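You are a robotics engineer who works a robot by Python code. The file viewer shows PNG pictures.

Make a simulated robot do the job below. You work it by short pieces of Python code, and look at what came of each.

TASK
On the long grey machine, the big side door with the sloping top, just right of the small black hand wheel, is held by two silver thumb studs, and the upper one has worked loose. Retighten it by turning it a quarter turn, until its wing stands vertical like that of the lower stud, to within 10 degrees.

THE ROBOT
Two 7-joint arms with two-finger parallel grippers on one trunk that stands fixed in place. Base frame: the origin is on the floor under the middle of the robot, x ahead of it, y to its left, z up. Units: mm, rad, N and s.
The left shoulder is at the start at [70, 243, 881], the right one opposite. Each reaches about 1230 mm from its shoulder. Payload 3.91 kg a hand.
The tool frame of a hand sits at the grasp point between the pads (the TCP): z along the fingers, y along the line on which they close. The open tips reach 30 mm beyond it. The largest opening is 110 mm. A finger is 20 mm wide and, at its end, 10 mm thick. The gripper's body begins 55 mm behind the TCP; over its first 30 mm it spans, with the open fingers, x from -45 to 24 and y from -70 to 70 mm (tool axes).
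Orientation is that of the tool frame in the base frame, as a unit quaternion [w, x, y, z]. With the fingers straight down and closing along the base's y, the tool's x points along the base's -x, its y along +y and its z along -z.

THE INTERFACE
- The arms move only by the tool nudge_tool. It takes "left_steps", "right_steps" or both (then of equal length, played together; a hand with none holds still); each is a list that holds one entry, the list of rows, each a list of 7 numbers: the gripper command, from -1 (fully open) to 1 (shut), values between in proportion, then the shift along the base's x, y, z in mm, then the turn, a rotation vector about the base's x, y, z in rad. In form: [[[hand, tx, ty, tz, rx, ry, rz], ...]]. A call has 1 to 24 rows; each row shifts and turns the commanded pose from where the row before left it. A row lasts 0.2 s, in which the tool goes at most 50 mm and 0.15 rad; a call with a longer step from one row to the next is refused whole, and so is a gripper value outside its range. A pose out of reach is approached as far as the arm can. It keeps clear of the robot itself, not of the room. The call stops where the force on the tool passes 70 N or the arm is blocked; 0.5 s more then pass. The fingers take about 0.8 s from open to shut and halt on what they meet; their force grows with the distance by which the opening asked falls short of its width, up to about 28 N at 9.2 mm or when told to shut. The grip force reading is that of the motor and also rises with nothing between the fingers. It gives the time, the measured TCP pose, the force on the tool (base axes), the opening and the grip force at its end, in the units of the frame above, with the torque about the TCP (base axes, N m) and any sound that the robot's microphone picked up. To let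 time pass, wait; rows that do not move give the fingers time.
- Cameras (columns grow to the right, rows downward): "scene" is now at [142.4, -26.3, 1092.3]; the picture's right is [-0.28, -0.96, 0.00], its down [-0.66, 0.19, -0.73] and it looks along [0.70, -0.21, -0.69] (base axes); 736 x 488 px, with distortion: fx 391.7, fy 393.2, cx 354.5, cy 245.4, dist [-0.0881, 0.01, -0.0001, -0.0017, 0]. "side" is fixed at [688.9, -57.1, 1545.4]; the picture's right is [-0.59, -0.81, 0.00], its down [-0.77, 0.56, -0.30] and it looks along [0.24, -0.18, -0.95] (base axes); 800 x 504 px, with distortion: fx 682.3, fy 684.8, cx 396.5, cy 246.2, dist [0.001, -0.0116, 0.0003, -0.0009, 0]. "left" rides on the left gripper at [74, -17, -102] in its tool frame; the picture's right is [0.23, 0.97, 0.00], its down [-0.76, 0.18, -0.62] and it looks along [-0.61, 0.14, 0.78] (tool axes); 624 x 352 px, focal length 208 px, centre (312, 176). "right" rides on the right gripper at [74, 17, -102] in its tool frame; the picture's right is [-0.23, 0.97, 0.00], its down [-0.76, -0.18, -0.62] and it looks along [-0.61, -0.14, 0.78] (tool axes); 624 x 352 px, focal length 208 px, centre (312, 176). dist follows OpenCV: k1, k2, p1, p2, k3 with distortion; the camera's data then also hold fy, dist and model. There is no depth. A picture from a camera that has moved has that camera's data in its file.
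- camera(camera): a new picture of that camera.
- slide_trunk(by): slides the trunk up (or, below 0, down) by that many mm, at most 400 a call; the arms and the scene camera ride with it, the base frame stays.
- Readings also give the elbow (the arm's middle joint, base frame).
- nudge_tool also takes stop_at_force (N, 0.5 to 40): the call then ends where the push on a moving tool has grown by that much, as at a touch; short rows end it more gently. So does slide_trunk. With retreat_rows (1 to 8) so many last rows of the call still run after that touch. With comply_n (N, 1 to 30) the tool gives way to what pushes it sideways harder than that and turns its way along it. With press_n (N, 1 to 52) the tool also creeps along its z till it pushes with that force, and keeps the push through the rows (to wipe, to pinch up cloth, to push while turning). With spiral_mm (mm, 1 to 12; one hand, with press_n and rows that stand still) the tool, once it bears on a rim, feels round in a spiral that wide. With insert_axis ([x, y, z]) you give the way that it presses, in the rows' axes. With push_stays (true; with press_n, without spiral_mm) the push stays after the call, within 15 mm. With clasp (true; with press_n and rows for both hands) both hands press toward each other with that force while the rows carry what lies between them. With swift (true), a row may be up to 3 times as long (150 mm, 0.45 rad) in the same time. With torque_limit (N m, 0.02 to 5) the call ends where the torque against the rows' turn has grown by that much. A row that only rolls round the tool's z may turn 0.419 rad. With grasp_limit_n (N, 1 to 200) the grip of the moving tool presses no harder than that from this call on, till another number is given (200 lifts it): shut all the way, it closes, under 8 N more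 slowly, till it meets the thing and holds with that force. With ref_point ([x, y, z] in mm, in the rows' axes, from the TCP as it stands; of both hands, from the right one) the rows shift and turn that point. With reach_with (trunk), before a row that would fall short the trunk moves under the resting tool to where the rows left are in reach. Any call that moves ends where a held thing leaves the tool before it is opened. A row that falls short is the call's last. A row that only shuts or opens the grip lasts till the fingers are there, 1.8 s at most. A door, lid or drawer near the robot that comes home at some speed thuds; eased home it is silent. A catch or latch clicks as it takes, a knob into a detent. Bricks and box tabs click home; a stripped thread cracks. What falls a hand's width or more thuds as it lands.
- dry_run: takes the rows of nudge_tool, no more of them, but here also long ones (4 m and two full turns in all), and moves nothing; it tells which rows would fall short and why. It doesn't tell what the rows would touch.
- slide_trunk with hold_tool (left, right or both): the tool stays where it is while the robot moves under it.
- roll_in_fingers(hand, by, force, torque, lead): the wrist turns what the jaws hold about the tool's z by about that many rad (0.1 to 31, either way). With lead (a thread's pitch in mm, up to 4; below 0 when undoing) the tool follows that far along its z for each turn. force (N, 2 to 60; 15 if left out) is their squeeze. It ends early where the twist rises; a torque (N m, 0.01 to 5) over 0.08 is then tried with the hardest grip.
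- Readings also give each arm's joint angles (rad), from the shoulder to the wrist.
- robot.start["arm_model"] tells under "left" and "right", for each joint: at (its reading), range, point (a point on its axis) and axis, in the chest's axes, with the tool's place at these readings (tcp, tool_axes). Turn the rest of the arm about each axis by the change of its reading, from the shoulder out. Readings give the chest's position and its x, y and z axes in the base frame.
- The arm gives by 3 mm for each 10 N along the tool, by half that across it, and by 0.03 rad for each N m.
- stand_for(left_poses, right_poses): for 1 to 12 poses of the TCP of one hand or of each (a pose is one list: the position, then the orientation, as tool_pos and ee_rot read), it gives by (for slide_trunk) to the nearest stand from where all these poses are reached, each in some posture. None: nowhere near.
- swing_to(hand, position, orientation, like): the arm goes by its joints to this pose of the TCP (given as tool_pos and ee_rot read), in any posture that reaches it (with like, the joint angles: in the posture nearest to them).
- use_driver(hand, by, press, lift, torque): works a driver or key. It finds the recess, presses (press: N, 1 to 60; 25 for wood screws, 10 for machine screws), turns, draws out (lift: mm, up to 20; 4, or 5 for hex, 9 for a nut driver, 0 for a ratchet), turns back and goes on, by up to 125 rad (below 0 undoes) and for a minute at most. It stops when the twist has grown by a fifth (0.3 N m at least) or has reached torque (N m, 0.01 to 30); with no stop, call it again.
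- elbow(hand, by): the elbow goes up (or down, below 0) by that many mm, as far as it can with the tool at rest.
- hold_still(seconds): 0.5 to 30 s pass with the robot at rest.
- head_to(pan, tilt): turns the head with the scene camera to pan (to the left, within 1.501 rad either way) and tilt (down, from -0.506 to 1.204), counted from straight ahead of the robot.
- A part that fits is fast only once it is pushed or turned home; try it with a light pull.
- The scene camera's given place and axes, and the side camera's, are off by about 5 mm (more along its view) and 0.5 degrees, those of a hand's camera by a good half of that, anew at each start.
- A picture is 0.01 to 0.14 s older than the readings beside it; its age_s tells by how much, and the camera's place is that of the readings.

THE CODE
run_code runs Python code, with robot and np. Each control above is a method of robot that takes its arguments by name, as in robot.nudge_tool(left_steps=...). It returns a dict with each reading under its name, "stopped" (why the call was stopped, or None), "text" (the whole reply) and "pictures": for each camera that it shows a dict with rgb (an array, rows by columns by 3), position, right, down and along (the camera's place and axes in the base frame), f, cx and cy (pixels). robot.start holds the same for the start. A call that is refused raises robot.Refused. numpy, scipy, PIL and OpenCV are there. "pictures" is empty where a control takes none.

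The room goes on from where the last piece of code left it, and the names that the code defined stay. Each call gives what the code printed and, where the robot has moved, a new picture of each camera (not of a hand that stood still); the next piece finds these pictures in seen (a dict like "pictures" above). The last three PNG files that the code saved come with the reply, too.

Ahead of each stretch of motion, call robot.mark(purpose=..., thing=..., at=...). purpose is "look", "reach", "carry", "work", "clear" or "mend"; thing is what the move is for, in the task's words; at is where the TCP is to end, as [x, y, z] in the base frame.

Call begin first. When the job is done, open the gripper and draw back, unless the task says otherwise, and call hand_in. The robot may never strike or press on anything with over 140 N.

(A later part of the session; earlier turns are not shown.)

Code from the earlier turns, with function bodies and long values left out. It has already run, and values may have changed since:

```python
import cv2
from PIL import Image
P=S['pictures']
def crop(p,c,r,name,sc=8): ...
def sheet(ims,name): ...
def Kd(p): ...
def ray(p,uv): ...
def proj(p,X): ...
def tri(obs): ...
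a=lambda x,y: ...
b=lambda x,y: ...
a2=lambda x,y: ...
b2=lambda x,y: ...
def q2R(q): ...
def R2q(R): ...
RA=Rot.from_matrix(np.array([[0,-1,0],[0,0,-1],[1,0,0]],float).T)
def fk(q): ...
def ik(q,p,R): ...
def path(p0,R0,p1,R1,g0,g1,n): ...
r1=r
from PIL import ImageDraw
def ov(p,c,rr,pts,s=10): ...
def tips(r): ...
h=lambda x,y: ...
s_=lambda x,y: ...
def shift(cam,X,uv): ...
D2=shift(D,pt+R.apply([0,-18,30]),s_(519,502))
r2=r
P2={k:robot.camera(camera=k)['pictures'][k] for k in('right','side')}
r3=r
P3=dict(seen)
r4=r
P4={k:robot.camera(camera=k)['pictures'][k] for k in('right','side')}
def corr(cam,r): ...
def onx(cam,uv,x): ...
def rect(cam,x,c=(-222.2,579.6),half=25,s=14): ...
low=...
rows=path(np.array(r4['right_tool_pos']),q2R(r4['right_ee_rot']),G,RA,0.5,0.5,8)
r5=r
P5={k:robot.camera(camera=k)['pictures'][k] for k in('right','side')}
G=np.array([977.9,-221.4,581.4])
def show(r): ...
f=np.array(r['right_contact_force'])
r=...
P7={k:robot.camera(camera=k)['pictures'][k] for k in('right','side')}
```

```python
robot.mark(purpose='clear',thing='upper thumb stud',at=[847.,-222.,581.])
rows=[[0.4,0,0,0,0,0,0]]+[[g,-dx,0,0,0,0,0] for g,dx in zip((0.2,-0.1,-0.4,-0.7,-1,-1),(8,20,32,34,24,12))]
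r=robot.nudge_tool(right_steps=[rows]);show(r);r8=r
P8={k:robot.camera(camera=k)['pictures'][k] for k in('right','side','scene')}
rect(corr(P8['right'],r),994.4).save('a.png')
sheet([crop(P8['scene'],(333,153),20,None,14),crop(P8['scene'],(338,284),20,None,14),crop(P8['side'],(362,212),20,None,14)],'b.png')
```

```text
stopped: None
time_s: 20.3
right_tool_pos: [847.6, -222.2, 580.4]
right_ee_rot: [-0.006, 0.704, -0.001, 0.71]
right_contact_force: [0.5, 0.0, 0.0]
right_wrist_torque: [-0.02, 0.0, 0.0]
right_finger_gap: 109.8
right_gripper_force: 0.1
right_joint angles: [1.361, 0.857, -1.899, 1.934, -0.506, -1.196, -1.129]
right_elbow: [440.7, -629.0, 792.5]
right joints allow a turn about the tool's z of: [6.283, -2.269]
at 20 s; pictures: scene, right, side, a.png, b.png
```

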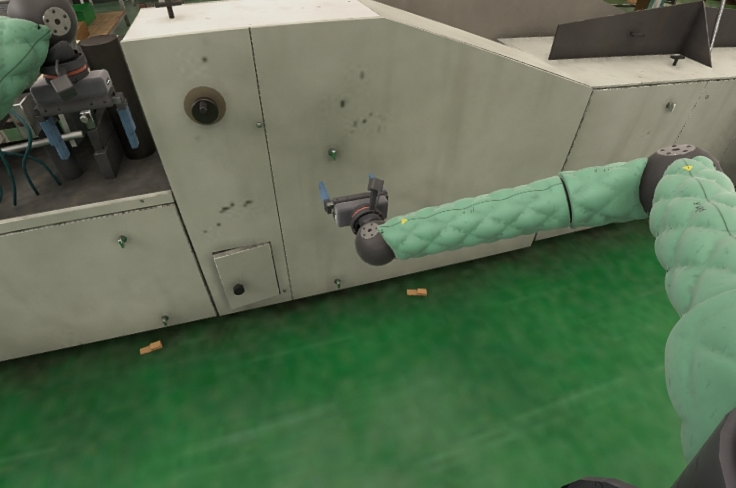

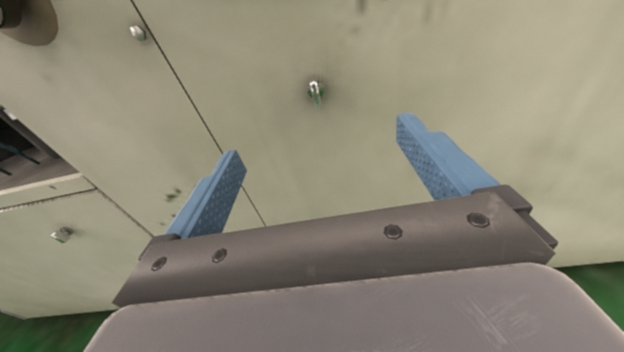

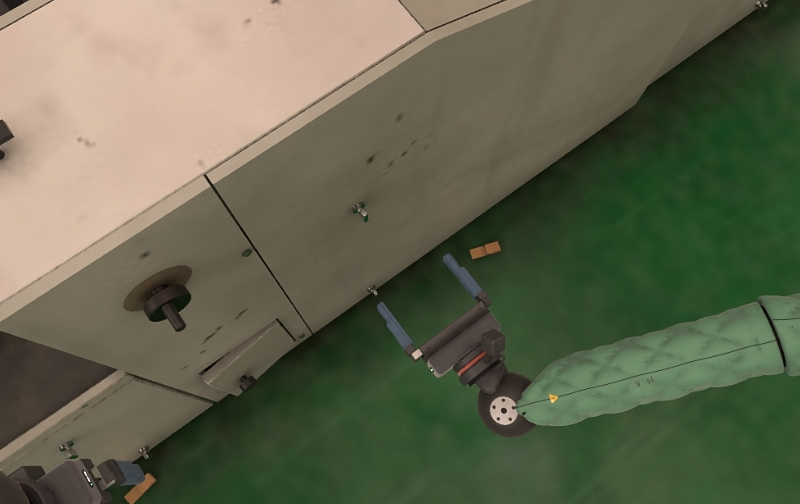

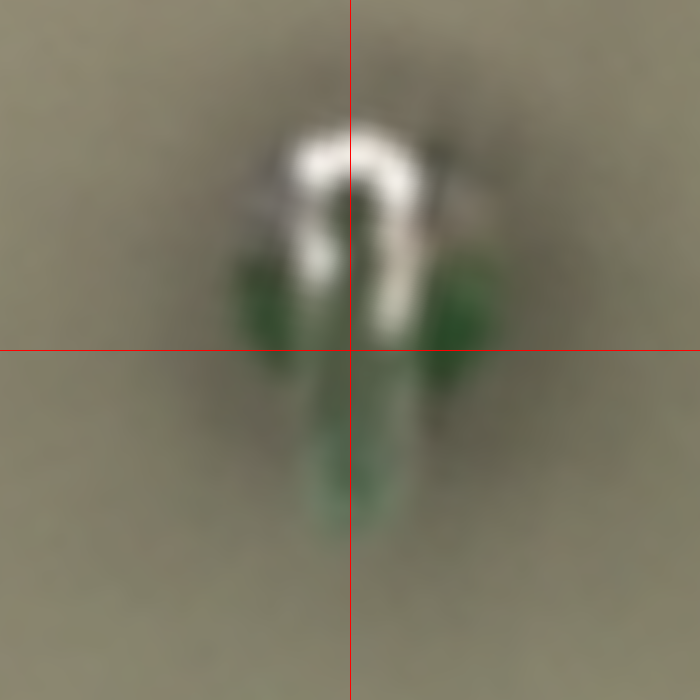

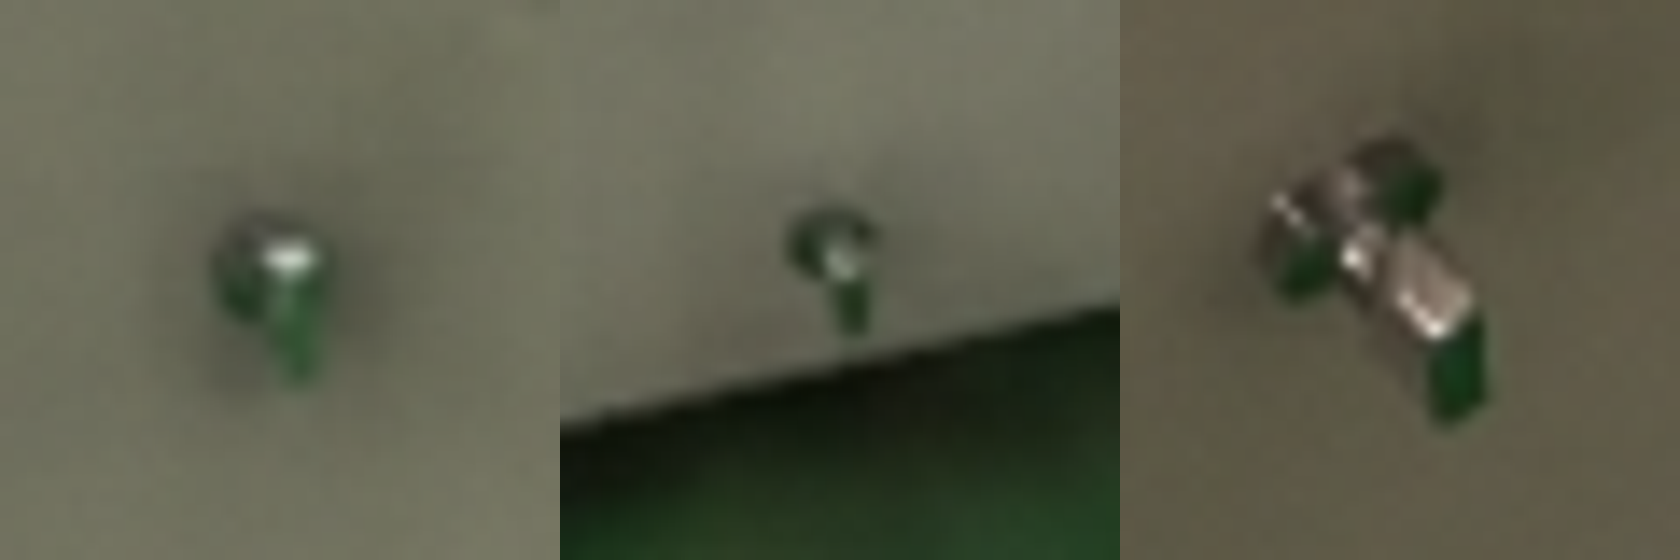

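Request:
hand_in()

```text
Handed in.
```

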